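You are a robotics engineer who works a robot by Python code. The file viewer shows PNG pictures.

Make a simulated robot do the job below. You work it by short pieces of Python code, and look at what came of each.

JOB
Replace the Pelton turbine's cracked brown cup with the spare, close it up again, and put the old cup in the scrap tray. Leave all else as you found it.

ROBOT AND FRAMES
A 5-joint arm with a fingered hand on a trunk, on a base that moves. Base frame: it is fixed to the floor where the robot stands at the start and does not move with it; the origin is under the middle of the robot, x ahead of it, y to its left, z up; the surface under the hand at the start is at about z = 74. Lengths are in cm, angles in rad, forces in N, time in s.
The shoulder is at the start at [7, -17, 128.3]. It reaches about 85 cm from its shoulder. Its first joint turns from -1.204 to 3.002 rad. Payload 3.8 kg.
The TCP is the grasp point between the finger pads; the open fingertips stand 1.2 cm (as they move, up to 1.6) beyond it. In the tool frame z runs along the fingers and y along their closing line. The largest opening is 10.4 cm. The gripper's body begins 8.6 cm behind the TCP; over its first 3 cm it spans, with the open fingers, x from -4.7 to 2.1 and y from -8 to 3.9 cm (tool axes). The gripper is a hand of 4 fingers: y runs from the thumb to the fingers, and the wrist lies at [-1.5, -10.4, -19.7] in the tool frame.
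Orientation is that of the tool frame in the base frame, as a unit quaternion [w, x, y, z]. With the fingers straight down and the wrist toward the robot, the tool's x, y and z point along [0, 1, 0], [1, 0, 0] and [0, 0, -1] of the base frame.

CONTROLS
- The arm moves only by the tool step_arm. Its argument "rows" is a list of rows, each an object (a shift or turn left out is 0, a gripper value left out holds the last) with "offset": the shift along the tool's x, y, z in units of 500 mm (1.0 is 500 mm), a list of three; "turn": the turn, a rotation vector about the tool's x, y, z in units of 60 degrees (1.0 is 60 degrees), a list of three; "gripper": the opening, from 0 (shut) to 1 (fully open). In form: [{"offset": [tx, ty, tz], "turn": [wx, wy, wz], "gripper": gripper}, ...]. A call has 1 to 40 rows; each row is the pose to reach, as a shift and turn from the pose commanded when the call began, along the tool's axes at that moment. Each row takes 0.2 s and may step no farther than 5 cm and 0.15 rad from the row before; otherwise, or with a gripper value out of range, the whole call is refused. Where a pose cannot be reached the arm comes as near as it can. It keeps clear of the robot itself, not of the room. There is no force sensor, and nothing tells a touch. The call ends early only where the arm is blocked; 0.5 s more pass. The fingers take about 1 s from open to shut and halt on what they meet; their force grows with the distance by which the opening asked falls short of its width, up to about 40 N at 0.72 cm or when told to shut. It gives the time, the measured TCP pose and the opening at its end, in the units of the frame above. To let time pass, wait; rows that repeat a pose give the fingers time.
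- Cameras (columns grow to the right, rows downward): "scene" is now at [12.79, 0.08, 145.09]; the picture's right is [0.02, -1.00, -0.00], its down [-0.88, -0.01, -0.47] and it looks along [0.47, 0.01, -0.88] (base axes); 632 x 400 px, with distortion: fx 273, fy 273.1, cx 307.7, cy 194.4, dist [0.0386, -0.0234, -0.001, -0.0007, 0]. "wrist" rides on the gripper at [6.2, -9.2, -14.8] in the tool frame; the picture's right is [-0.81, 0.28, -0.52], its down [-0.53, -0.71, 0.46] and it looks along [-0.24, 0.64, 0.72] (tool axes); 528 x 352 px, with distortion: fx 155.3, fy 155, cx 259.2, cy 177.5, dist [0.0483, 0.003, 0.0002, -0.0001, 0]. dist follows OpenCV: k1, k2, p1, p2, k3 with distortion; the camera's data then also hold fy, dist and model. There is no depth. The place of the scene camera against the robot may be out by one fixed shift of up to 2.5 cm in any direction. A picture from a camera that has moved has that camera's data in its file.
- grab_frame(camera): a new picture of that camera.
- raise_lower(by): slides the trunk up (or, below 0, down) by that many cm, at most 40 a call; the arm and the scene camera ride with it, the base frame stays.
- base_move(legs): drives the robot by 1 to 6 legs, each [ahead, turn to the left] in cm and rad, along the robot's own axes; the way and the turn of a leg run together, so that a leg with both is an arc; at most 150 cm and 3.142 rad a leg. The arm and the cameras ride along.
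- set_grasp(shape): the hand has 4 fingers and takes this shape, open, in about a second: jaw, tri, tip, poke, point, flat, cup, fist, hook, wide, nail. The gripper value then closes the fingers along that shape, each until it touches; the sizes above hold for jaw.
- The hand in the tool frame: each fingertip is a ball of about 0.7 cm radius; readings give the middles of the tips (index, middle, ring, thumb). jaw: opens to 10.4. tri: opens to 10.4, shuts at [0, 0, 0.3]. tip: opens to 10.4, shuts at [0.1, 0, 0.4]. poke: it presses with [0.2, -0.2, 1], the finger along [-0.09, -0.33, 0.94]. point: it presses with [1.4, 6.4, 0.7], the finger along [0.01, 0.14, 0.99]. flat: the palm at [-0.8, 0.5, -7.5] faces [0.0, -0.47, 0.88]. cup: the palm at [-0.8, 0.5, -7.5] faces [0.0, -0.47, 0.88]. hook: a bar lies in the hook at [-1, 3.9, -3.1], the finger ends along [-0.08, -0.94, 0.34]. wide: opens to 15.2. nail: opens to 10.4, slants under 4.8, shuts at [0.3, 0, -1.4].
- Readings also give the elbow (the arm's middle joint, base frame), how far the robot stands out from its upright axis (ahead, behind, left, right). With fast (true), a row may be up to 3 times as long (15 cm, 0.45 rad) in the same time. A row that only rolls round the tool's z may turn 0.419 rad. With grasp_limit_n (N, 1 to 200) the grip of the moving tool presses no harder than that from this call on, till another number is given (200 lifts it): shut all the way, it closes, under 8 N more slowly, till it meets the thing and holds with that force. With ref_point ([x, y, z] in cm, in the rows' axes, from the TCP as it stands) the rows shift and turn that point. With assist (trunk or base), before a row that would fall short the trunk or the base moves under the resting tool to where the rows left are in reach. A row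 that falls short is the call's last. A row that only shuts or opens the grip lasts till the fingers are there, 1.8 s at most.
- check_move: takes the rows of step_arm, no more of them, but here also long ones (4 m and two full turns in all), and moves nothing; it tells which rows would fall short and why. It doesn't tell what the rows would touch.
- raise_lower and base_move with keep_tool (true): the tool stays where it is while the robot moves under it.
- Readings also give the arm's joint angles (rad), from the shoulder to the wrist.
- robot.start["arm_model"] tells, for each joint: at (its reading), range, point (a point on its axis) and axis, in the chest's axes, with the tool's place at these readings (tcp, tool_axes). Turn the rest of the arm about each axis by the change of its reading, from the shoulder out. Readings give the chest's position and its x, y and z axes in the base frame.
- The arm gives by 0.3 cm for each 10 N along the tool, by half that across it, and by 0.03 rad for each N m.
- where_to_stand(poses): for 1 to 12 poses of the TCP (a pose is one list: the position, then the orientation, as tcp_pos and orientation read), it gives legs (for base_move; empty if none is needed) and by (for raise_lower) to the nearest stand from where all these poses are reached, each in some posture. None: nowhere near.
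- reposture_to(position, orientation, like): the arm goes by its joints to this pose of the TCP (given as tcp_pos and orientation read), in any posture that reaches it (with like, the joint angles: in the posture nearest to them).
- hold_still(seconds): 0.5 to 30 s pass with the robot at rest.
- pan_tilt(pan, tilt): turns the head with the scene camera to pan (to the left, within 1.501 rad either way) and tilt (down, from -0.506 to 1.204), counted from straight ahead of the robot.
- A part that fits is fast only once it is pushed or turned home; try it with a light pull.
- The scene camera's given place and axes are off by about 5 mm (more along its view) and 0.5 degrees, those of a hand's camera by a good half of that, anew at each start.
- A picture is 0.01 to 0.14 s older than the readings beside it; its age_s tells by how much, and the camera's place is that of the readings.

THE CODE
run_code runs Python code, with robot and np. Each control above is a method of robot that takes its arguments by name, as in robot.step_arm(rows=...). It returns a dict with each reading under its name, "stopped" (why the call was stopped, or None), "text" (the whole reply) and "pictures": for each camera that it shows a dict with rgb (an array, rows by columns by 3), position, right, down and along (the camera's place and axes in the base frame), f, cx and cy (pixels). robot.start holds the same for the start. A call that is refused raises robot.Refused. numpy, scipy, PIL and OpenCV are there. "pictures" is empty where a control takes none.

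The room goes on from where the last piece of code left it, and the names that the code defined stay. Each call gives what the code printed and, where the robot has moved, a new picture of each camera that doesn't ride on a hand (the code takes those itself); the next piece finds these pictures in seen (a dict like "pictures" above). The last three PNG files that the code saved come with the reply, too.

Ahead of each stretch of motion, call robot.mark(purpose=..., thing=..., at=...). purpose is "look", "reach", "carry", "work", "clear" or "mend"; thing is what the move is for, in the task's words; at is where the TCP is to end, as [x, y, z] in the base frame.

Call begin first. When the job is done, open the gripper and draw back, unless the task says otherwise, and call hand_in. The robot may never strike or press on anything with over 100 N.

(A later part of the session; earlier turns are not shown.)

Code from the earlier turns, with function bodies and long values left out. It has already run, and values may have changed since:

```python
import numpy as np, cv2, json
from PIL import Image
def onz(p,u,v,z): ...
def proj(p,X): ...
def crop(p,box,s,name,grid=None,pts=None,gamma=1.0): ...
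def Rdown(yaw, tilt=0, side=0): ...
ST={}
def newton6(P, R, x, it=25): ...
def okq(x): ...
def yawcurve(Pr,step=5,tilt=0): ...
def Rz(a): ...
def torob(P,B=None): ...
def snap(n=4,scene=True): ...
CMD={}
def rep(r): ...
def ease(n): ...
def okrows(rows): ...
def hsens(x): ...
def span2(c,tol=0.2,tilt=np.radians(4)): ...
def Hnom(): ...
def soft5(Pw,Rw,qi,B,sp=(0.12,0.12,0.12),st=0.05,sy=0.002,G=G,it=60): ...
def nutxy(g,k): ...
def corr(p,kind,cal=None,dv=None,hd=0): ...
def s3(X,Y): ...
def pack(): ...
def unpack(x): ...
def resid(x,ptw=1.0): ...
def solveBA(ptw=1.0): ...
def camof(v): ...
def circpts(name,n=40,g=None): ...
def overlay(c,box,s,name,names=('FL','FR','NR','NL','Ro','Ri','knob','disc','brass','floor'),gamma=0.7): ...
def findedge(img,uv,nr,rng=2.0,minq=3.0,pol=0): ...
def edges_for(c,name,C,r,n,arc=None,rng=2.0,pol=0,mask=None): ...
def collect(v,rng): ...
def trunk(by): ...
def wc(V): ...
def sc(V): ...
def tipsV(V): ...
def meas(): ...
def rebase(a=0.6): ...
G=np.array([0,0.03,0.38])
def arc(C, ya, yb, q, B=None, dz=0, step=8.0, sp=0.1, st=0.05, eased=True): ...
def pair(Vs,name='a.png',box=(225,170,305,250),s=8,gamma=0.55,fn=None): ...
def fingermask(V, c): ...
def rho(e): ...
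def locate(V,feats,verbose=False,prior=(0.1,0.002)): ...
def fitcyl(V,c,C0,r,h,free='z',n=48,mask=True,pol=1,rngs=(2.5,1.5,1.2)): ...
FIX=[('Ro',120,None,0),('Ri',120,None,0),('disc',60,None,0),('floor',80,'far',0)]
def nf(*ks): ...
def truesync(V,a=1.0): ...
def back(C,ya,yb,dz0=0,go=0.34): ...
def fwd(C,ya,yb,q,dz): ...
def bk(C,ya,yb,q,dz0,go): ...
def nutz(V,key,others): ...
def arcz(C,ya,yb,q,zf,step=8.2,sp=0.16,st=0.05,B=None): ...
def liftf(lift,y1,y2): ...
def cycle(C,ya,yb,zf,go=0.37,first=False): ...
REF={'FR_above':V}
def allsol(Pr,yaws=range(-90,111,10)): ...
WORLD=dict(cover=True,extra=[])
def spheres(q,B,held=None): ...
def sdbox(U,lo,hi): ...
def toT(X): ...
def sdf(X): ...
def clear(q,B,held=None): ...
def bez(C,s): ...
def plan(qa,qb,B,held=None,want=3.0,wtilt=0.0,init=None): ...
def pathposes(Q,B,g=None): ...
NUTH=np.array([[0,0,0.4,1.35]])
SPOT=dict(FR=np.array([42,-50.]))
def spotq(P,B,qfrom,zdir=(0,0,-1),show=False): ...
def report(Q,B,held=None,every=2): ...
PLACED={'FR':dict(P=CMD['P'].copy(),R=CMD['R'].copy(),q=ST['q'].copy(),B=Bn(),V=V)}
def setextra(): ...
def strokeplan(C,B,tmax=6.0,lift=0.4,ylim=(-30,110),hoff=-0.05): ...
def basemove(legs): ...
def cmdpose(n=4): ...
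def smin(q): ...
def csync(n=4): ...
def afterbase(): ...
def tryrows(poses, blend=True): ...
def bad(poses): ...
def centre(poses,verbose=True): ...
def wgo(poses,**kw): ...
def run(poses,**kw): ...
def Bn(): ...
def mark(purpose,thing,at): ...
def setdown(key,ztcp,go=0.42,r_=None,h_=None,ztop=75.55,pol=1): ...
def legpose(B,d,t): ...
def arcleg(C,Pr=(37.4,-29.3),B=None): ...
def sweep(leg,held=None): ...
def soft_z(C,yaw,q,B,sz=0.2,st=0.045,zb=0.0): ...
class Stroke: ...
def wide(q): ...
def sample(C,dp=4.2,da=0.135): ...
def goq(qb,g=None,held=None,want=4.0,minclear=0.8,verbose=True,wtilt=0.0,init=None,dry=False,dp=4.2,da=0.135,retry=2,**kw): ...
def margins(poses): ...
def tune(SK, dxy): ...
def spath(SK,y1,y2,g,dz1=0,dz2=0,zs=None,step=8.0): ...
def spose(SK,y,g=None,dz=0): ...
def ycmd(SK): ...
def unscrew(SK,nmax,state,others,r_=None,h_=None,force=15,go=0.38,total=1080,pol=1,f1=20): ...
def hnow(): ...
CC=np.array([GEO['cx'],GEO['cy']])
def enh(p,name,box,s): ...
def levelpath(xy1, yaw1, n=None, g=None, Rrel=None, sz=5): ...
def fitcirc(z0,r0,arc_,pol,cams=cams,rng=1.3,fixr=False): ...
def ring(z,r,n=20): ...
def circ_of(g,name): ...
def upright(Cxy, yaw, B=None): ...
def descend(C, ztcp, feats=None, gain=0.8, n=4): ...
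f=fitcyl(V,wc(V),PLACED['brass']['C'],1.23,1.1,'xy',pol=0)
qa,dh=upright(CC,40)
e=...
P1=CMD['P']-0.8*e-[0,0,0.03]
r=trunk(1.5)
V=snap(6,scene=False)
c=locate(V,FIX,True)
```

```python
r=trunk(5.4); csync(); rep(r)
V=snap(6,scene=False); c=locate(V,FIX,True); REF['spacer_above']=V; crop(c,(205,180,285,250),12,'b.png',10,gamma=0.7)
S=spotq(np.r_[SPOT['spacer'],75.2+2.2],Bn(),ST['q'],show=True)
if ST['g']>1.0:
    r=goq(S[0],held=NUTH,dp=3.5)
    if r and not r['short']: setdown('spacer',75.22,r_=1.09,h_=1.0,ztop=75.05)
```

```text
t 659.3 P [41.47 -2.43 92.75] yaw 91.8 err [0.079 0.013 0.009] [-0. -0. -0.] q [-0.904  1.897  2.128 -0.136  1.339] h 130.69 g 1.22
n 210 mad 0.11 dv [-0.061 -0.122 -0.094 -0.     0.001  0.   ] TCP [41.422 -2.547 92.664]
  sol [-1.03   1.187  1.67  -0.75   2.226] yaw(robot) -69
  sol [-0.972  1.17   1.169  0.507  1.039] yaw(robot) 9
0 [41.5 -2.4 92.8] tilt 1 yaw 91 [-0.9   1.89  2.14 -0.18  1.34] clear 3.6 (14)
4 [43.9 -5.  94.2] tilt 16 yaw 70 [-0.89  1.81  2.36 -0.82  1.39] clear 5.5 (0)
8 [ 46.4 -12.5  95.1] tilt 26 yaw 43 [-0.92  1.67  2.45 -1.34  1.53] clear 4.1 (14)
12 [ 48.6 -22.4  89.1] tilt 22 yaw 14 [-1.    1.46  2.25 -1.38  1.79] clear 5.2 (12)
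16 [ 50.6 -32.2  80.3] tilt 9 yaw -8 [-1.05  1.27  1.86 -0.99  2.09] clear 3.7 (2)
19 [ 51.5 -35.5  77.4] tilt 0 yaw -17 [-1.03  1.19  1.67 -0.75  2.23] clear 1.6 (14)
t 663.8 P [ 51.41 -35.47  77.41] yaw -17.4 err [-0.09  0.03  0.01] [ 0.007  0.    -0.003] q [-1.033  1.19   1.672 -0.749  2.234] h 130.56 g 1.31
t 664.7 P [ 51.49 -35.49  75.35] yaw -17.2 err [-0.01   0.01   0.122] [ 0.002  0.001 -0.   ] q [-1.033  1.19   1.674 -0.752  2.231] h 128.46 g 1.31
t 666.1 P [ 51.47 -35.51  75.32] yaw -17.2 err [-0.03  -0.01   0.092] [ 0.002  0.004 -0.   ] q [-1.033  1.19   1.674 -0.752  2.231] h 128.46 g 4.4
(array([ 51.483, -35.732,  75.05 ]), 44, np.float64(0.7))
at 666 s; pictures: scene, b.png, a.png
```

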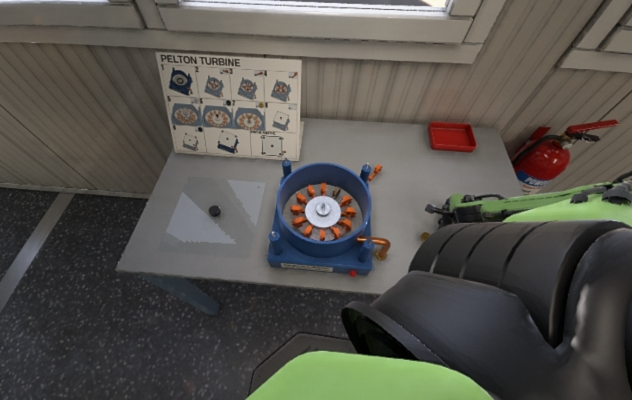

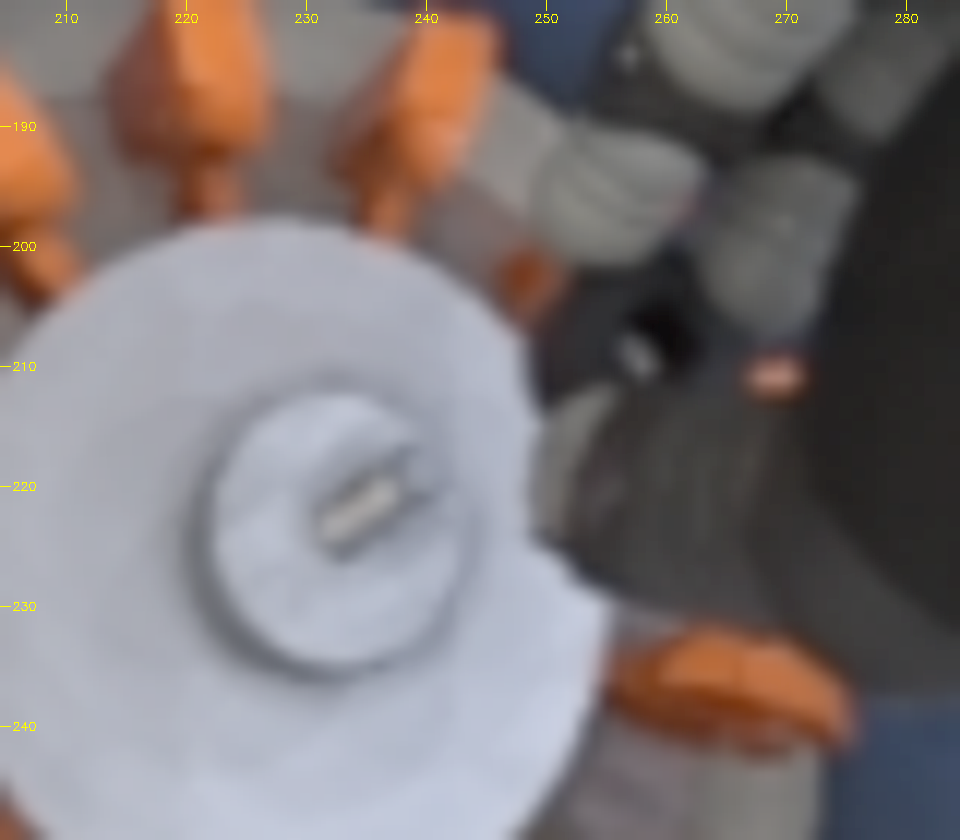

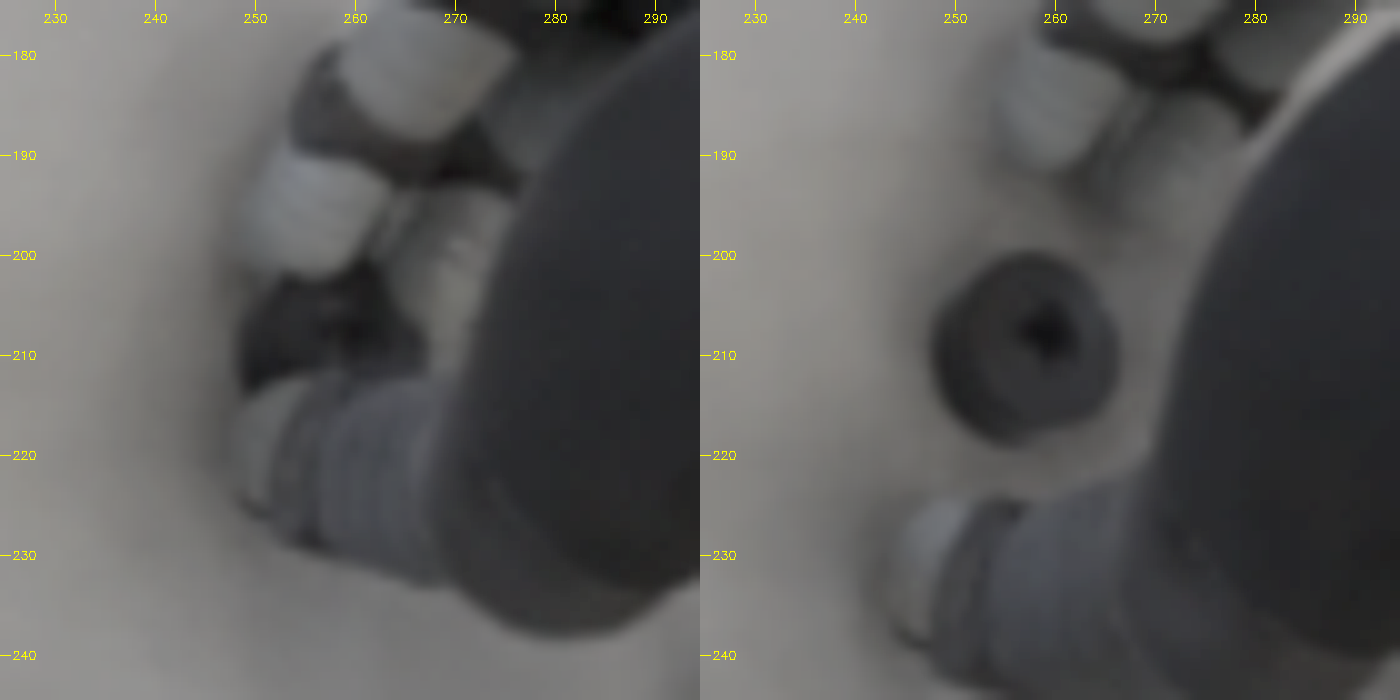

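```python
r=trunk(2.4); csync()
V=snap(3,scene=False); f=fitcyl(V,wc(V),PLACED['spacer']['C'],1.09,1.0,'xy'); print(f); PLACED['spacer']['C']=f[0]; PLACED['spacer']['hh']=0.5; setextra()
mark('reach',"the clamp disc's boss",np.r_[CC,84.75])
qa,dh=upright(CC,40)
r=goq(qa,g=(0.42,0.55),dp=3.5)
if r and not r['short']:
    V,e=descend(CC,84.76); REF['disc_before']=V
    if np.linalg.norm(e)<0.5:
        P1=CMD['P']-0.8*e
        r=run([(P1,CMD['R']),(P1,CMD['R'],0.0)],grasp_limit_n=15); rep(r); print(ST['tips'])
        V=snap(8,scene=False); c=locate(V,FIX,True); REF['disc_grip']=V; pair([REF['disc_before'],V],box=(205,165,305,265),s=8,gamma=0.8)
```

```text
(array([ 51.435, -35.592,  75.05 ]), 36, np.float64(0.54))
0 [ 51.5 -35.1  77.9] tilt 1 yaw -16 [-1.03  1.2   1.69 -0.77  2.21] clear 1.7 (1)
4 [ 51.6 -29.8  83.2] tilt 18 yaw 5 [-1.06  1.37  1.95 -1.09  1.92] clear 5.1 (12)
8 [ 48.9 -20.1  91.6] tilt 30 yaw 30 [-1.    1.57  2.31 -1.4   1.59] clear 4.2 (3)
12 [45.2 -9.  95.4] tilt 24 yaw 57 [-0.9   1.73  2.45 -1.16  1.41] clear 5.0 (2)
16 [42.4 -2.8 93.5] tilt 8 yaw 82 [-0.89  1.85  2.25 -0.47  1.36] clear 4.9 (0)
19 [41.4 -2.3 93.1] tilt 0 yaw 92 [-0.9   1.9   2.13 -0.14  1.34] clear 4.6 (2)
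t 671.5 P [41.47 -2.21 93.07] yaw 91.9 err [ 0.029  0.105 -0.011] [ 0.004 -0.002  0.001] q [-0.901  1.899  2.128 -0.134  1.337] h 130.90 g 5.63
above: true [41.432 -2.14  93.099] cmd [41.441 -2.315 93.081]
down: err [ 0.09  -0.008  0.199] cmd [41.453 -2.399 84.71 ] h 122.64
t 674.9 P [41.47 -2.42 84.69] yaw 91.9 err [ 0.089 -0.027  0.139] [ 0.005 -0.002  0.001] q [-0.902  1.895  2.129 -0.138  1.333] h 122.54 g 2.54
[[ 0.93  1.78  0.35]
 [-0.85  2.    0.48]
 [-2.55 -0.61 -5.74]
 [-0.01 -2.06  0.31]]
n 134 mad 0.17 dv [-0.06   0.017  0.027 -0.002  0.001 -0.   ] TCP [41.429 -2.379 84.741]
at 675 s; pictures: scene, a.png
```

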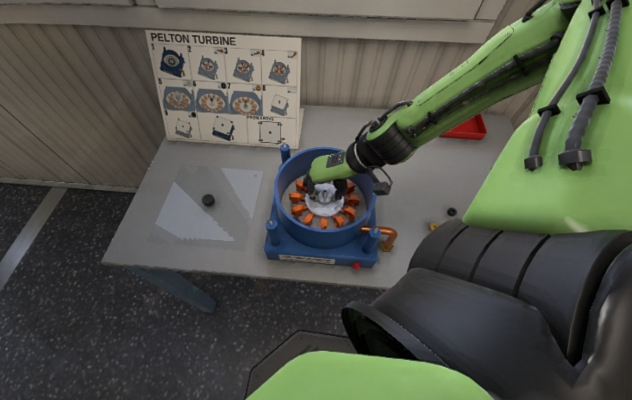

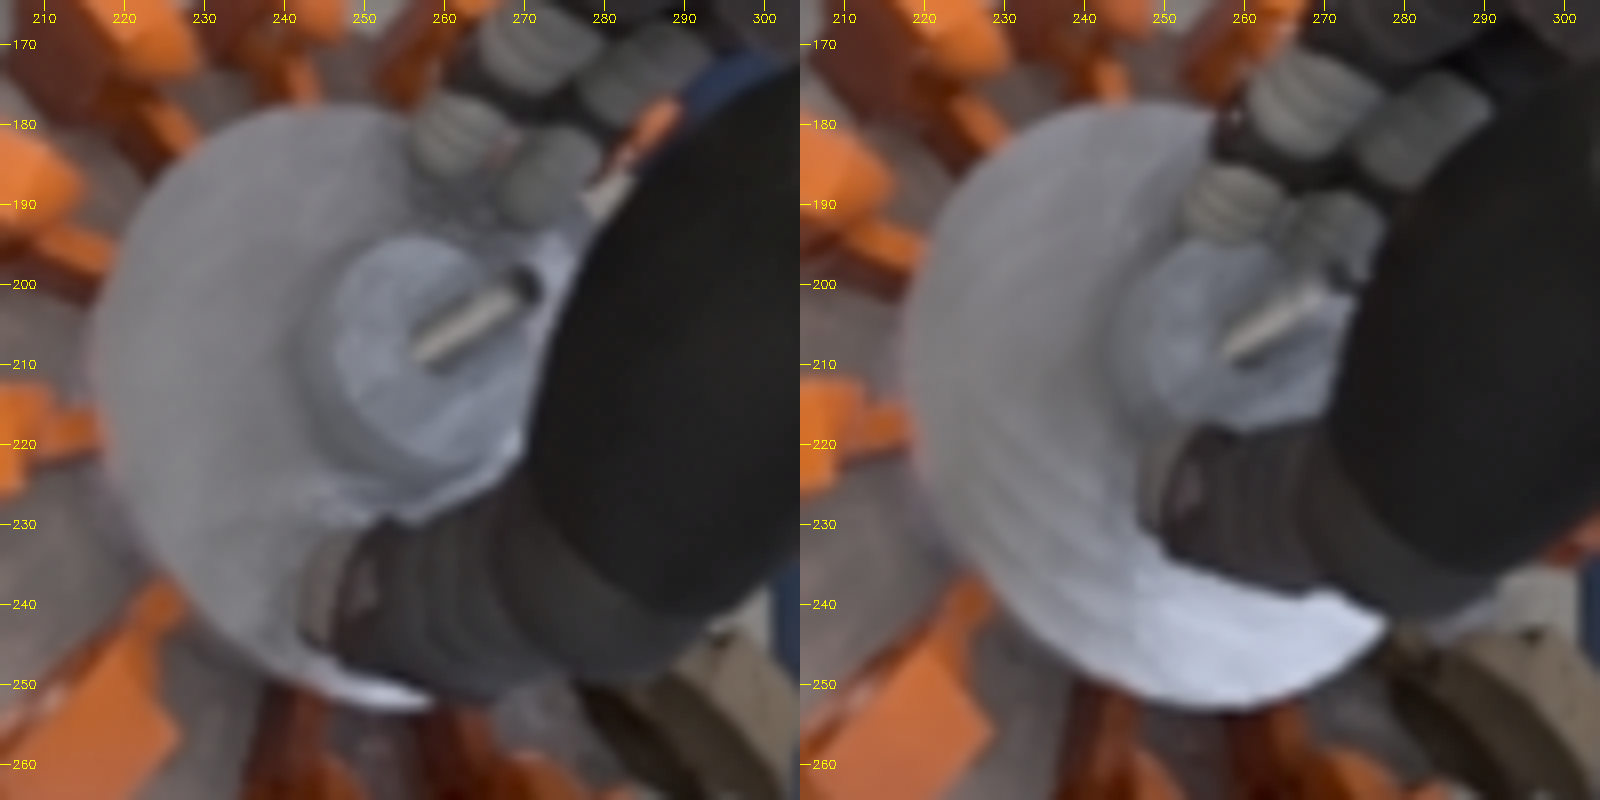

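```python
mark('carry','clamp disc, to the table',np.r_[SPOT['disc'],75.7])
r=trunk(2.2); rep(r); print(ST['tips'])
FIX2=[f for f in FIX if f[0]!='disc']
V=snap(6); c=locate(V,FIX2,True); pair([REF['disc_grip'],V],box=(165,145,315,295),s=5,gamma=0.8)
crop(sc(V),(280,160,370,250),10,'b.png',10,gamma=0.8)
```

```text
t 675.8 P [41.51 -2.39 86.88] yaw 91.8 err [0.129 0.003 0.129] [ 0.003 -0.    -0.001] q [-0.902  1.895  2.129 -0.138  1.335] h 124.69 g 2.46
[[ 0.93  1.78  0.35]
 [-0.91  2.03  0.42]
 [-2.64 -0.39 -6.46]
 [-0.01 -2.06  0.31]]
n 120 mad 0.11 dv [-0.032  0.006  0.011  0.     0.001 -0.   ] TCP [41.485 -2.387 86.891]
at 676 s; pictures: scene, a.png, b.png
```

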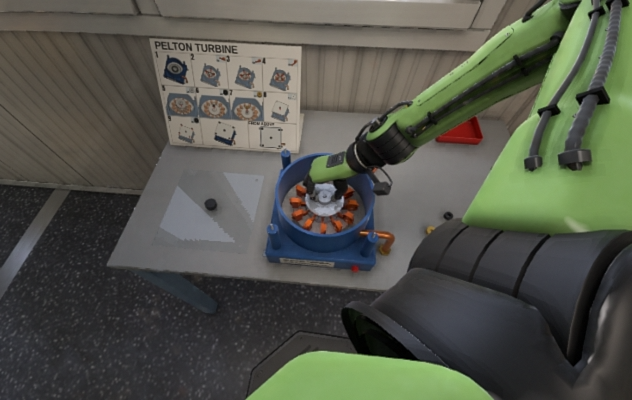

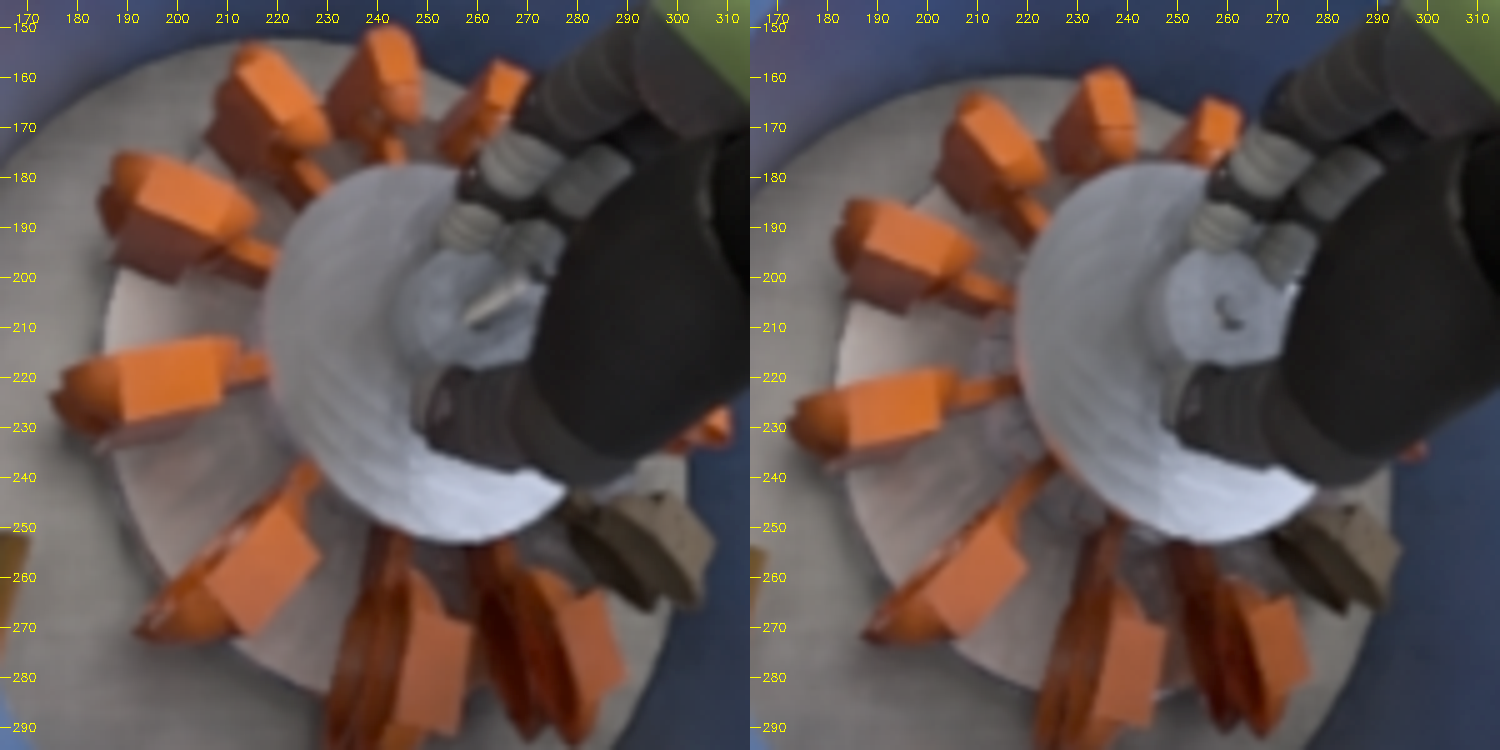

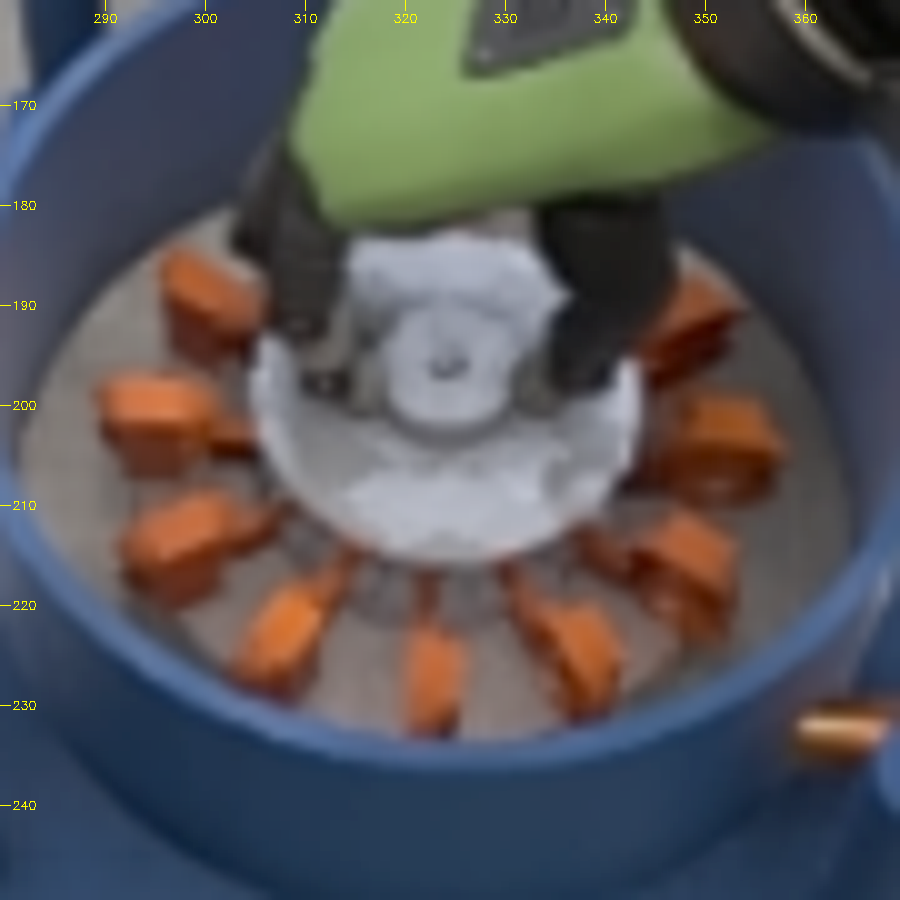

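```python
r=trunk(7.0); csync(); rep(r); WORLD['zc']=87.3
V=snap(6); c=locate(V,FIX2,True); REF['disc_above']=V
th=np.linspace(0,2*np.pi,10,endpoint=False); DISCH=np.c_[4.3*np.cos(th),4.3*np.sin(th),np.full(10,1.4),np.full(10,0.5)]
def upright(Cxy,yaw,B=None,seed=None):
    B=Bn() if B is None else B; Rw=Rdown(np.radians(yaw)); Pr=torob(np.r_[Cxy,90],B)-np.r_[(Rw@G)[:2],0]; S=[]
    for s in ([seed] if seed is not None else [])+[np.r_[-0.9,1.9,2.1,-0.1,1.3,128],np.r_[-0.95,1.4,1.4,0.4,1.1,138],np.r_[-0.95,1.9,1.5,0.5,1.2,125],np.r_[-0.9,1.1,1.3,0.2,1.1,143]]:
        x,ok=newton6(Pr,Rw,np.array(s),40)
        if ok and okq(x): return x[:5],x[5]-90
    return None,None
for yw in (0,10,20,30): 
    q,dh=upright(SPOT['disc'],yw); print(yw,q,dh,Hnom()-dh)
q,dh=upright(SPOT['disc'],10); r=goq(q,held=DISCH,dry=True,dp=3.5,wtilt=1.0)
crop(c,(130,110,330,330),6,'a.png',20,gamma=0.8); crop(sc(V),(280,165,370,255),11,'b.png',10,gamma=0.8)
```

```text
t 677.2 P [41.38 -2.45 93.82] yaw 91.7 err [-0.001 -0.057  0.069] [ 0.005 -0.    -0.003] q [-0.902  1.894  2.129 -0.14   1.332] h 131.80 g 2.46
n 159 mad 0.12 dv [-0.02   0.055 -0.065  0.001  0.001 -0.   ] TCP [41.374 -2.402 93.756]
0 [-0.925  1.294  1.433  0.138  1.294] 50.8698776875616 80.93012231243841
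10 [-0.956  1.35   1.387  0.291  1.209] 49.75081957011372 82.04918042988629
20 [-0.989  1.411  1.342  0.439  1.125] 48.46149326636902 83.338506733631
30 [-1.023  1.475  1.297  0.581  1.038] 47.06863937369462 84.73136062630539
0 [41.8 -2.4 93.9] tilt 0 yaw 92 [-0.9   1.9   2.12 -0.13  1.33] clear 5.3 (14)
4 [47.  -1.9 94.9] tilt 2 yaw 97 [-0.89  1.98  1.94  0.08  1.32] clear 3.9 (19)
8 [55.4 -3.6 96.9] tilt 4 yaw 96 [-0.85  1.95  1.66  0.35  1.32] clear 4.0 (22)
12 [ 62.2 -11.6  95.9] tilt 7 yaw 84 [-0.82  1.73  1.37  0.55  1.31] clear 4.0 (14)
16 [ 61.  -20.8  88.9] tilt 7 yaw 70 [-0.86  1.49  1.28  0.52  1.27] clear 6.3 (15)
20 [ 55.5 -25.8  82.4] tilt 1 yaw 62 [-0.95  1.36  1.38  0.31  1.21] clear 6.4 (21)
21 [ 55. -26.  82.] tilt 0 yaw 62 [-0.96  1.35  1.39  0.29  1.21] clear 6.0 (17)
NOT RUN 3.9299646891711335 22
at 677 s; pictures: scene, a.png, b.png
```

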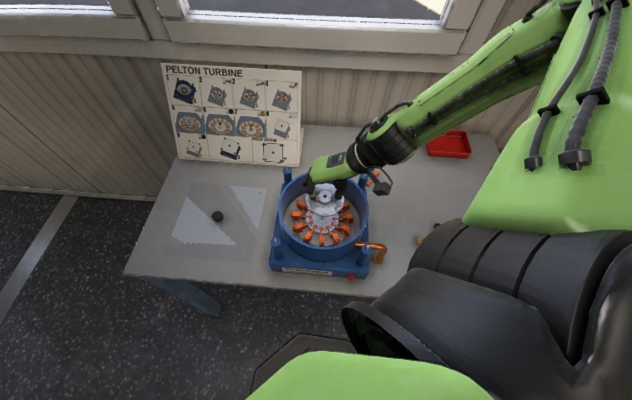

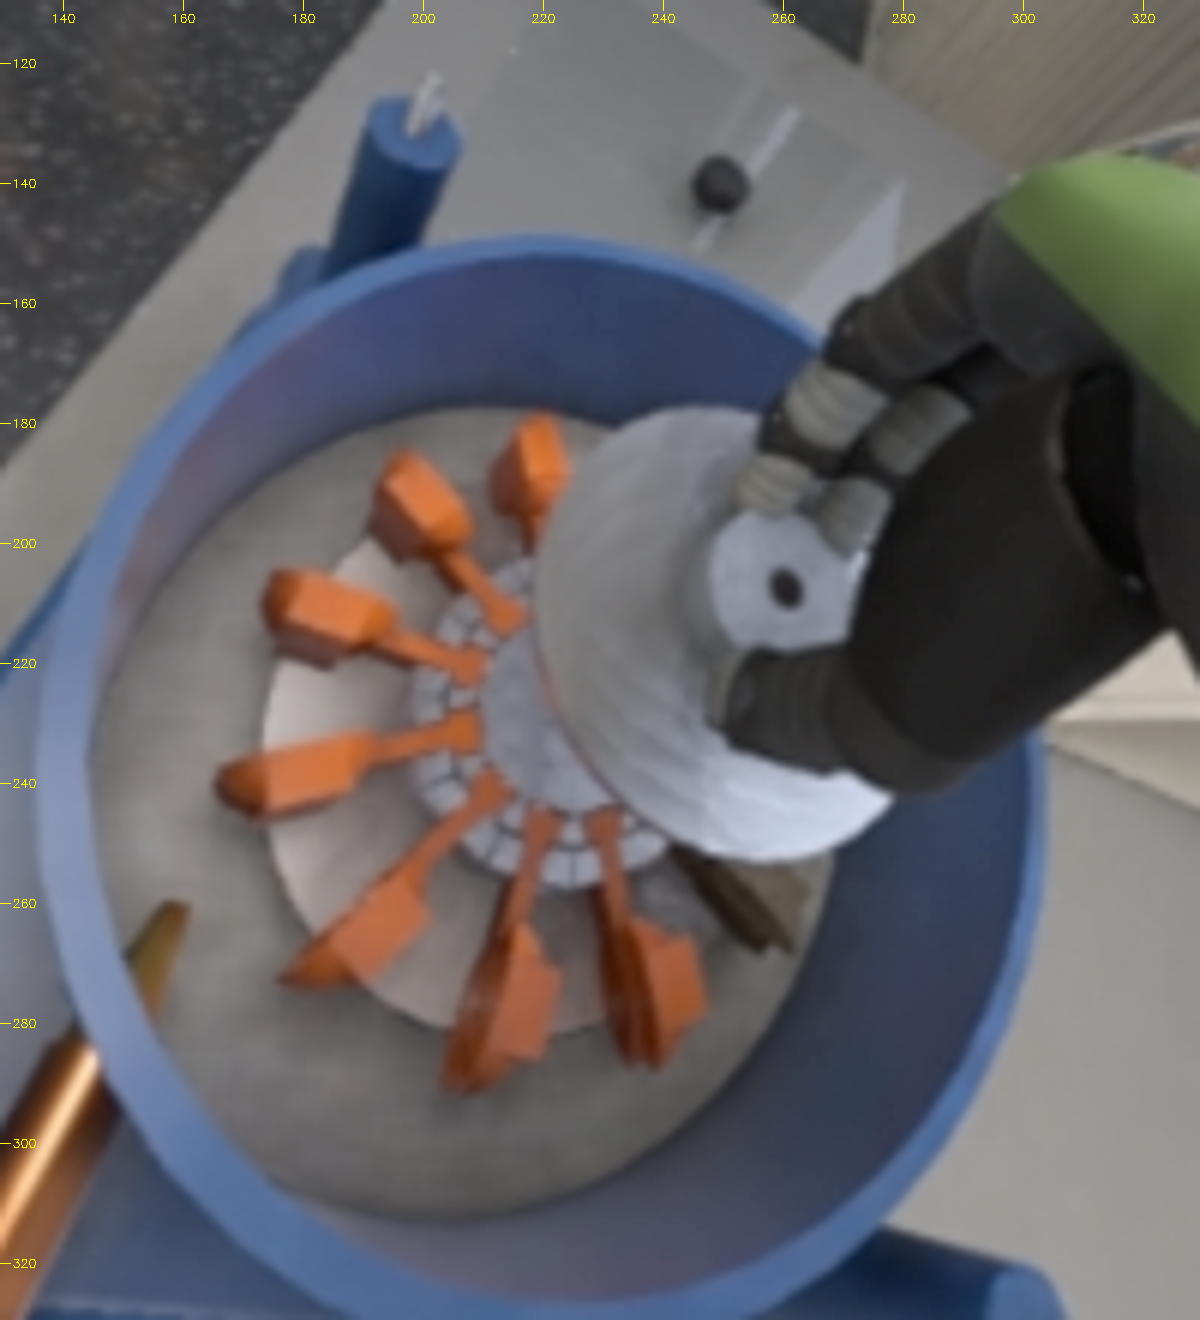

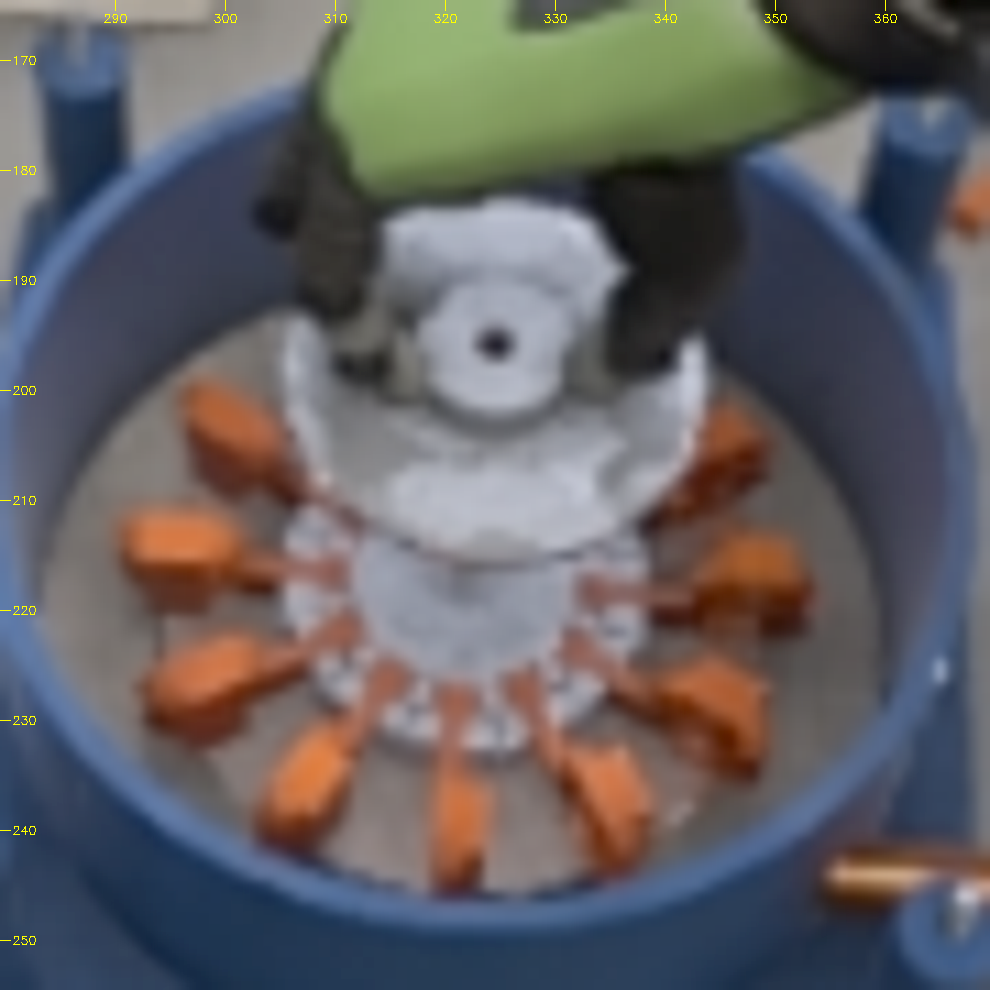

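```python
r=goq(q,held=DISCH,dp=3.5,wtilt=1.0,verbose=False)
if r and not r['short']:
    r=trunk(75.62-0.5*(meas()[0][2]+CMD['P'][2])); rep(r); Vb=snap(3,scene=False)
    mark('clear','clamp disc',CMD['P']+[0,0,8])
    r=wgo([(CMD['P'],CMD['R'],0.55)]); rep(r); V=snap(4); c=wc(V)
    f=fitcyl(V,c,np.r_[ST['P'][:2],74.45],4.59,0.4,'xy',pol=0); print(f)
    PLACED['disc']=dict(P=CMD['P'].copy(),R=CMD['R'].copy(),q=ST['q'].copy(),B=Bn(),V=V,C=np.r_[f[0][:2],75.7],rad=1.8,hh=1.0); setextra()
    pair([Vb,V],box=(205,165,305,265),s=8,gamma=0.8); crop(sc(V),(280,165,370,255),11,'b.png',10,gamma=0.8); REF['hub_scene']=V
```

```text
t 682.0 P [ 54.96 -26.03  81.88] yaw 61.9 err [-0.026 -0.004  0.05 ] [-0.006  0.001 -0.   ] q [-0.96   1.358  1.393  0.284  1.213] h 131.67 g 2.46
t 683.3 P [ 54.94 -26.03  75.66] yaw 61.9 err [-0.046 -0.004  0.086] [-0.004 -0.001 -0.   ] q [-0.958  1.353  1.393  0.283  1.208] h 125.66 g 2.45
t 684.6 P [ 54.94 -26.02  75.64] yaw 61.9 err [-0.046  0.006  0.066] [-0.004 -0.001 -0.   ] q [-0.958  1.353  1.393  0.283  1.208] h 125.66 g 5.68
(array([ 55.386, -26.033,  74.45 ]), 17, np.float64(0.44))
at 685 s; pictures: scene, a.png, b.png
```

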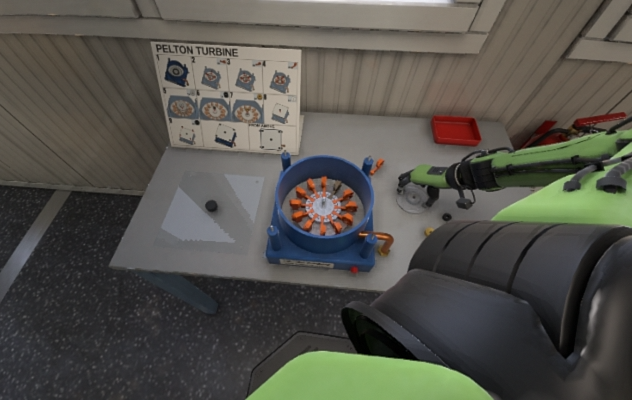

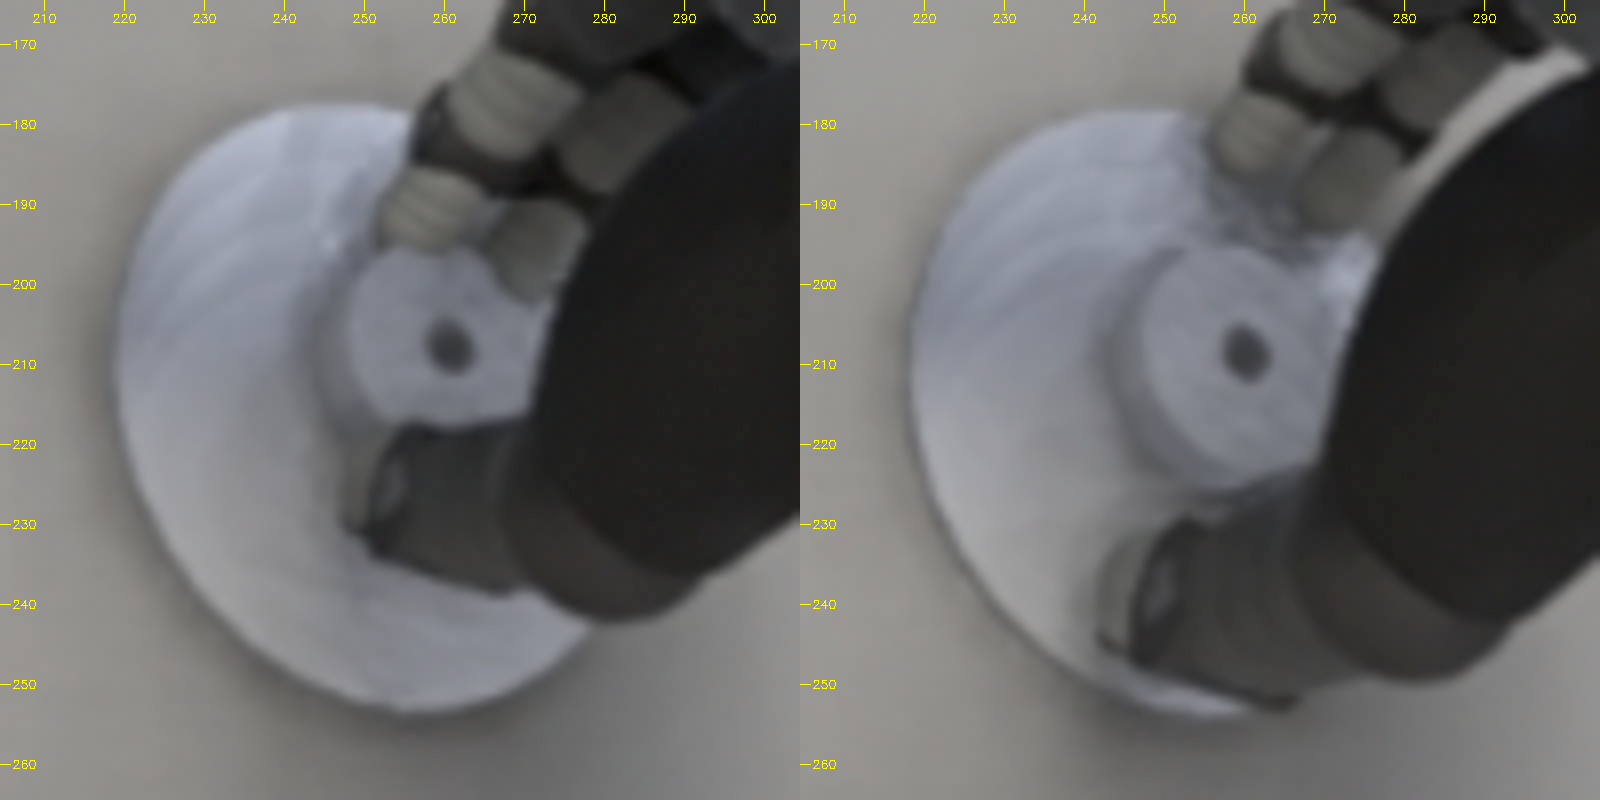

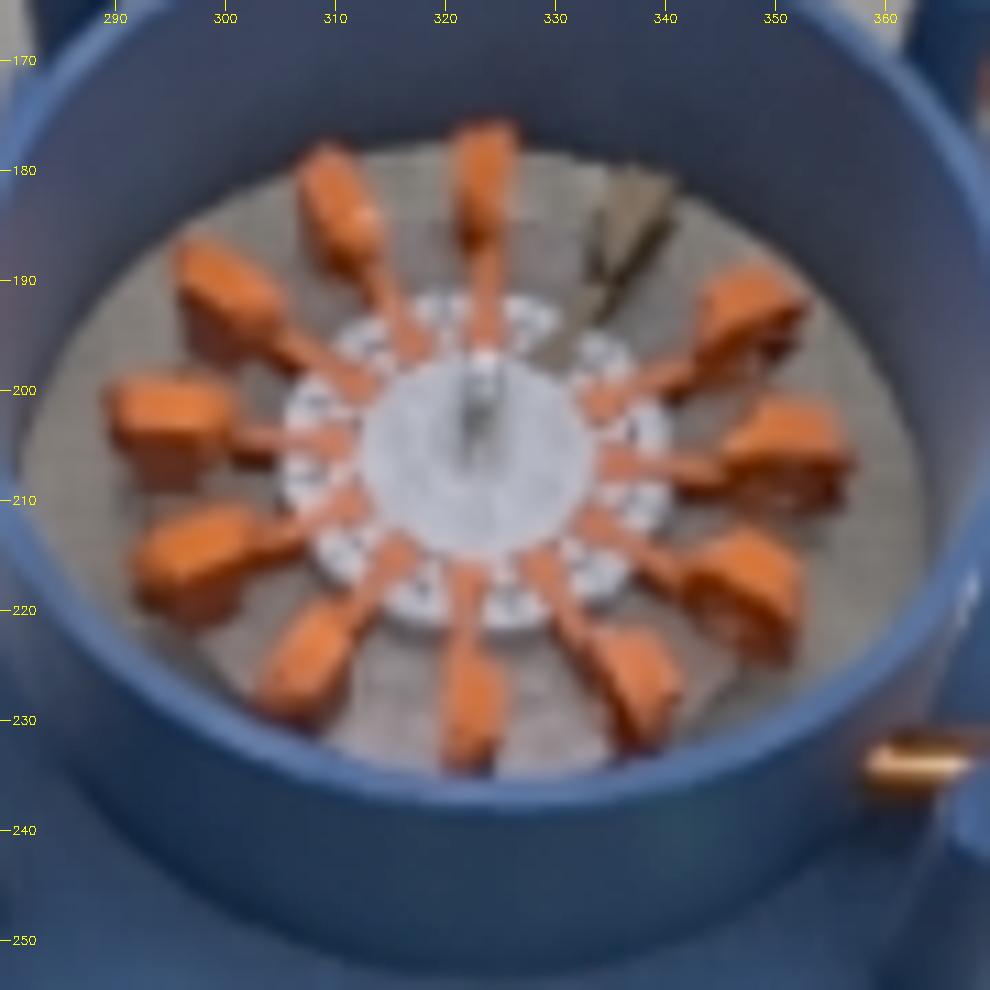

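```python
PLACED['disc']['C'][:2]=[55.05,-26.05]; setextra()
def rect(c,z,box=(-10,10),px=60,name=None,ctr=None,rot=0):
    # top view of the plane at height z; rows = -x(turbine) ... drawn with +x up, +y left
    ctr=CC if ctr is None else ctr; n=int((box[1]-box[0])*px); g=box[1]-(np.arange(n)+.5)/px
    U,Vv=np.meshgrid(g,g,indexing='ij'); X=np.c_[U.ravel(),Vv.ravel()]@Rz(rot)[:2,:2].T+ctr
    uv=proj(c,np.c_[X,np.full(len(X),z)]).reshape(n,n,2).astype(np.float32)
    a=cv2.remap(c['rgb'],uv[...,0],uv[...,1],cv2.INTER_CUBIC)
    for k in range(int(np.ceil(box[0])),int(box[1])+1):
        p=int((box[1]-k)*px); cv2.line(a,(p,0),(p,8),(255,255,0),1); cv2.putText(a,str(k),(p-6,20),0,0.4,(255,255,0),1); cv2.line(a,(0,p),(8,p),(255,255,0),1); cv2.putText(a,str(k),(10,p+4),0,0.4,(255,255,0),1)
    if name: Image.fromarray(a).save(name)
    return a
c3=REF['open3']['c']; cd=REF['disc_above']['c']
def cyl(X): d=X[:2]-CC; return np.array([np.hypot(*d),np.degrees(np.arctan2(d[1],d[0]))])
def k6(X,Y): return (130+X/6-.5,110+Y/6-.5)
for z in (84.0,84.4,84.8):
    print(z,[cyl(onz(c3,*k6(*p),z)).round(2).tolist() for p in [(420,676),(493,848),(643,958),(437,510),(315,680),(400,920),(605,1066),(357,465)]])
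rect(cd,83.1,(-9,9),70,'a.png'); rect(c3,84.4,(-9,9),70,'b.png')
```

```text
84.0 [[6.0, 166.76], [5.98, -161.43], [6.22, -128.55], [6.22, 136.29], [7.7, 165.02], [7.68, -163.57], [7.82, -130.98], [7.91, 134.96]]
84.4 [[6.1, 167.36], [6.08, -162.08], [6.25, -130.24], [6.25, 137.88], [7.76, 165.54], [7.74, -164.02], [7.82, -132.28], [7.91, 136.24]]
84.8 [[6.21, 167.94], [6.18, -162.71], [6.28, -131.92], [6.29, 139.45], [7.82, 166.05], [7.81, -164.46], [7.82, -133.58], [7.9, 137.53]]
at 685 s; pictures: a.png, b.png
```

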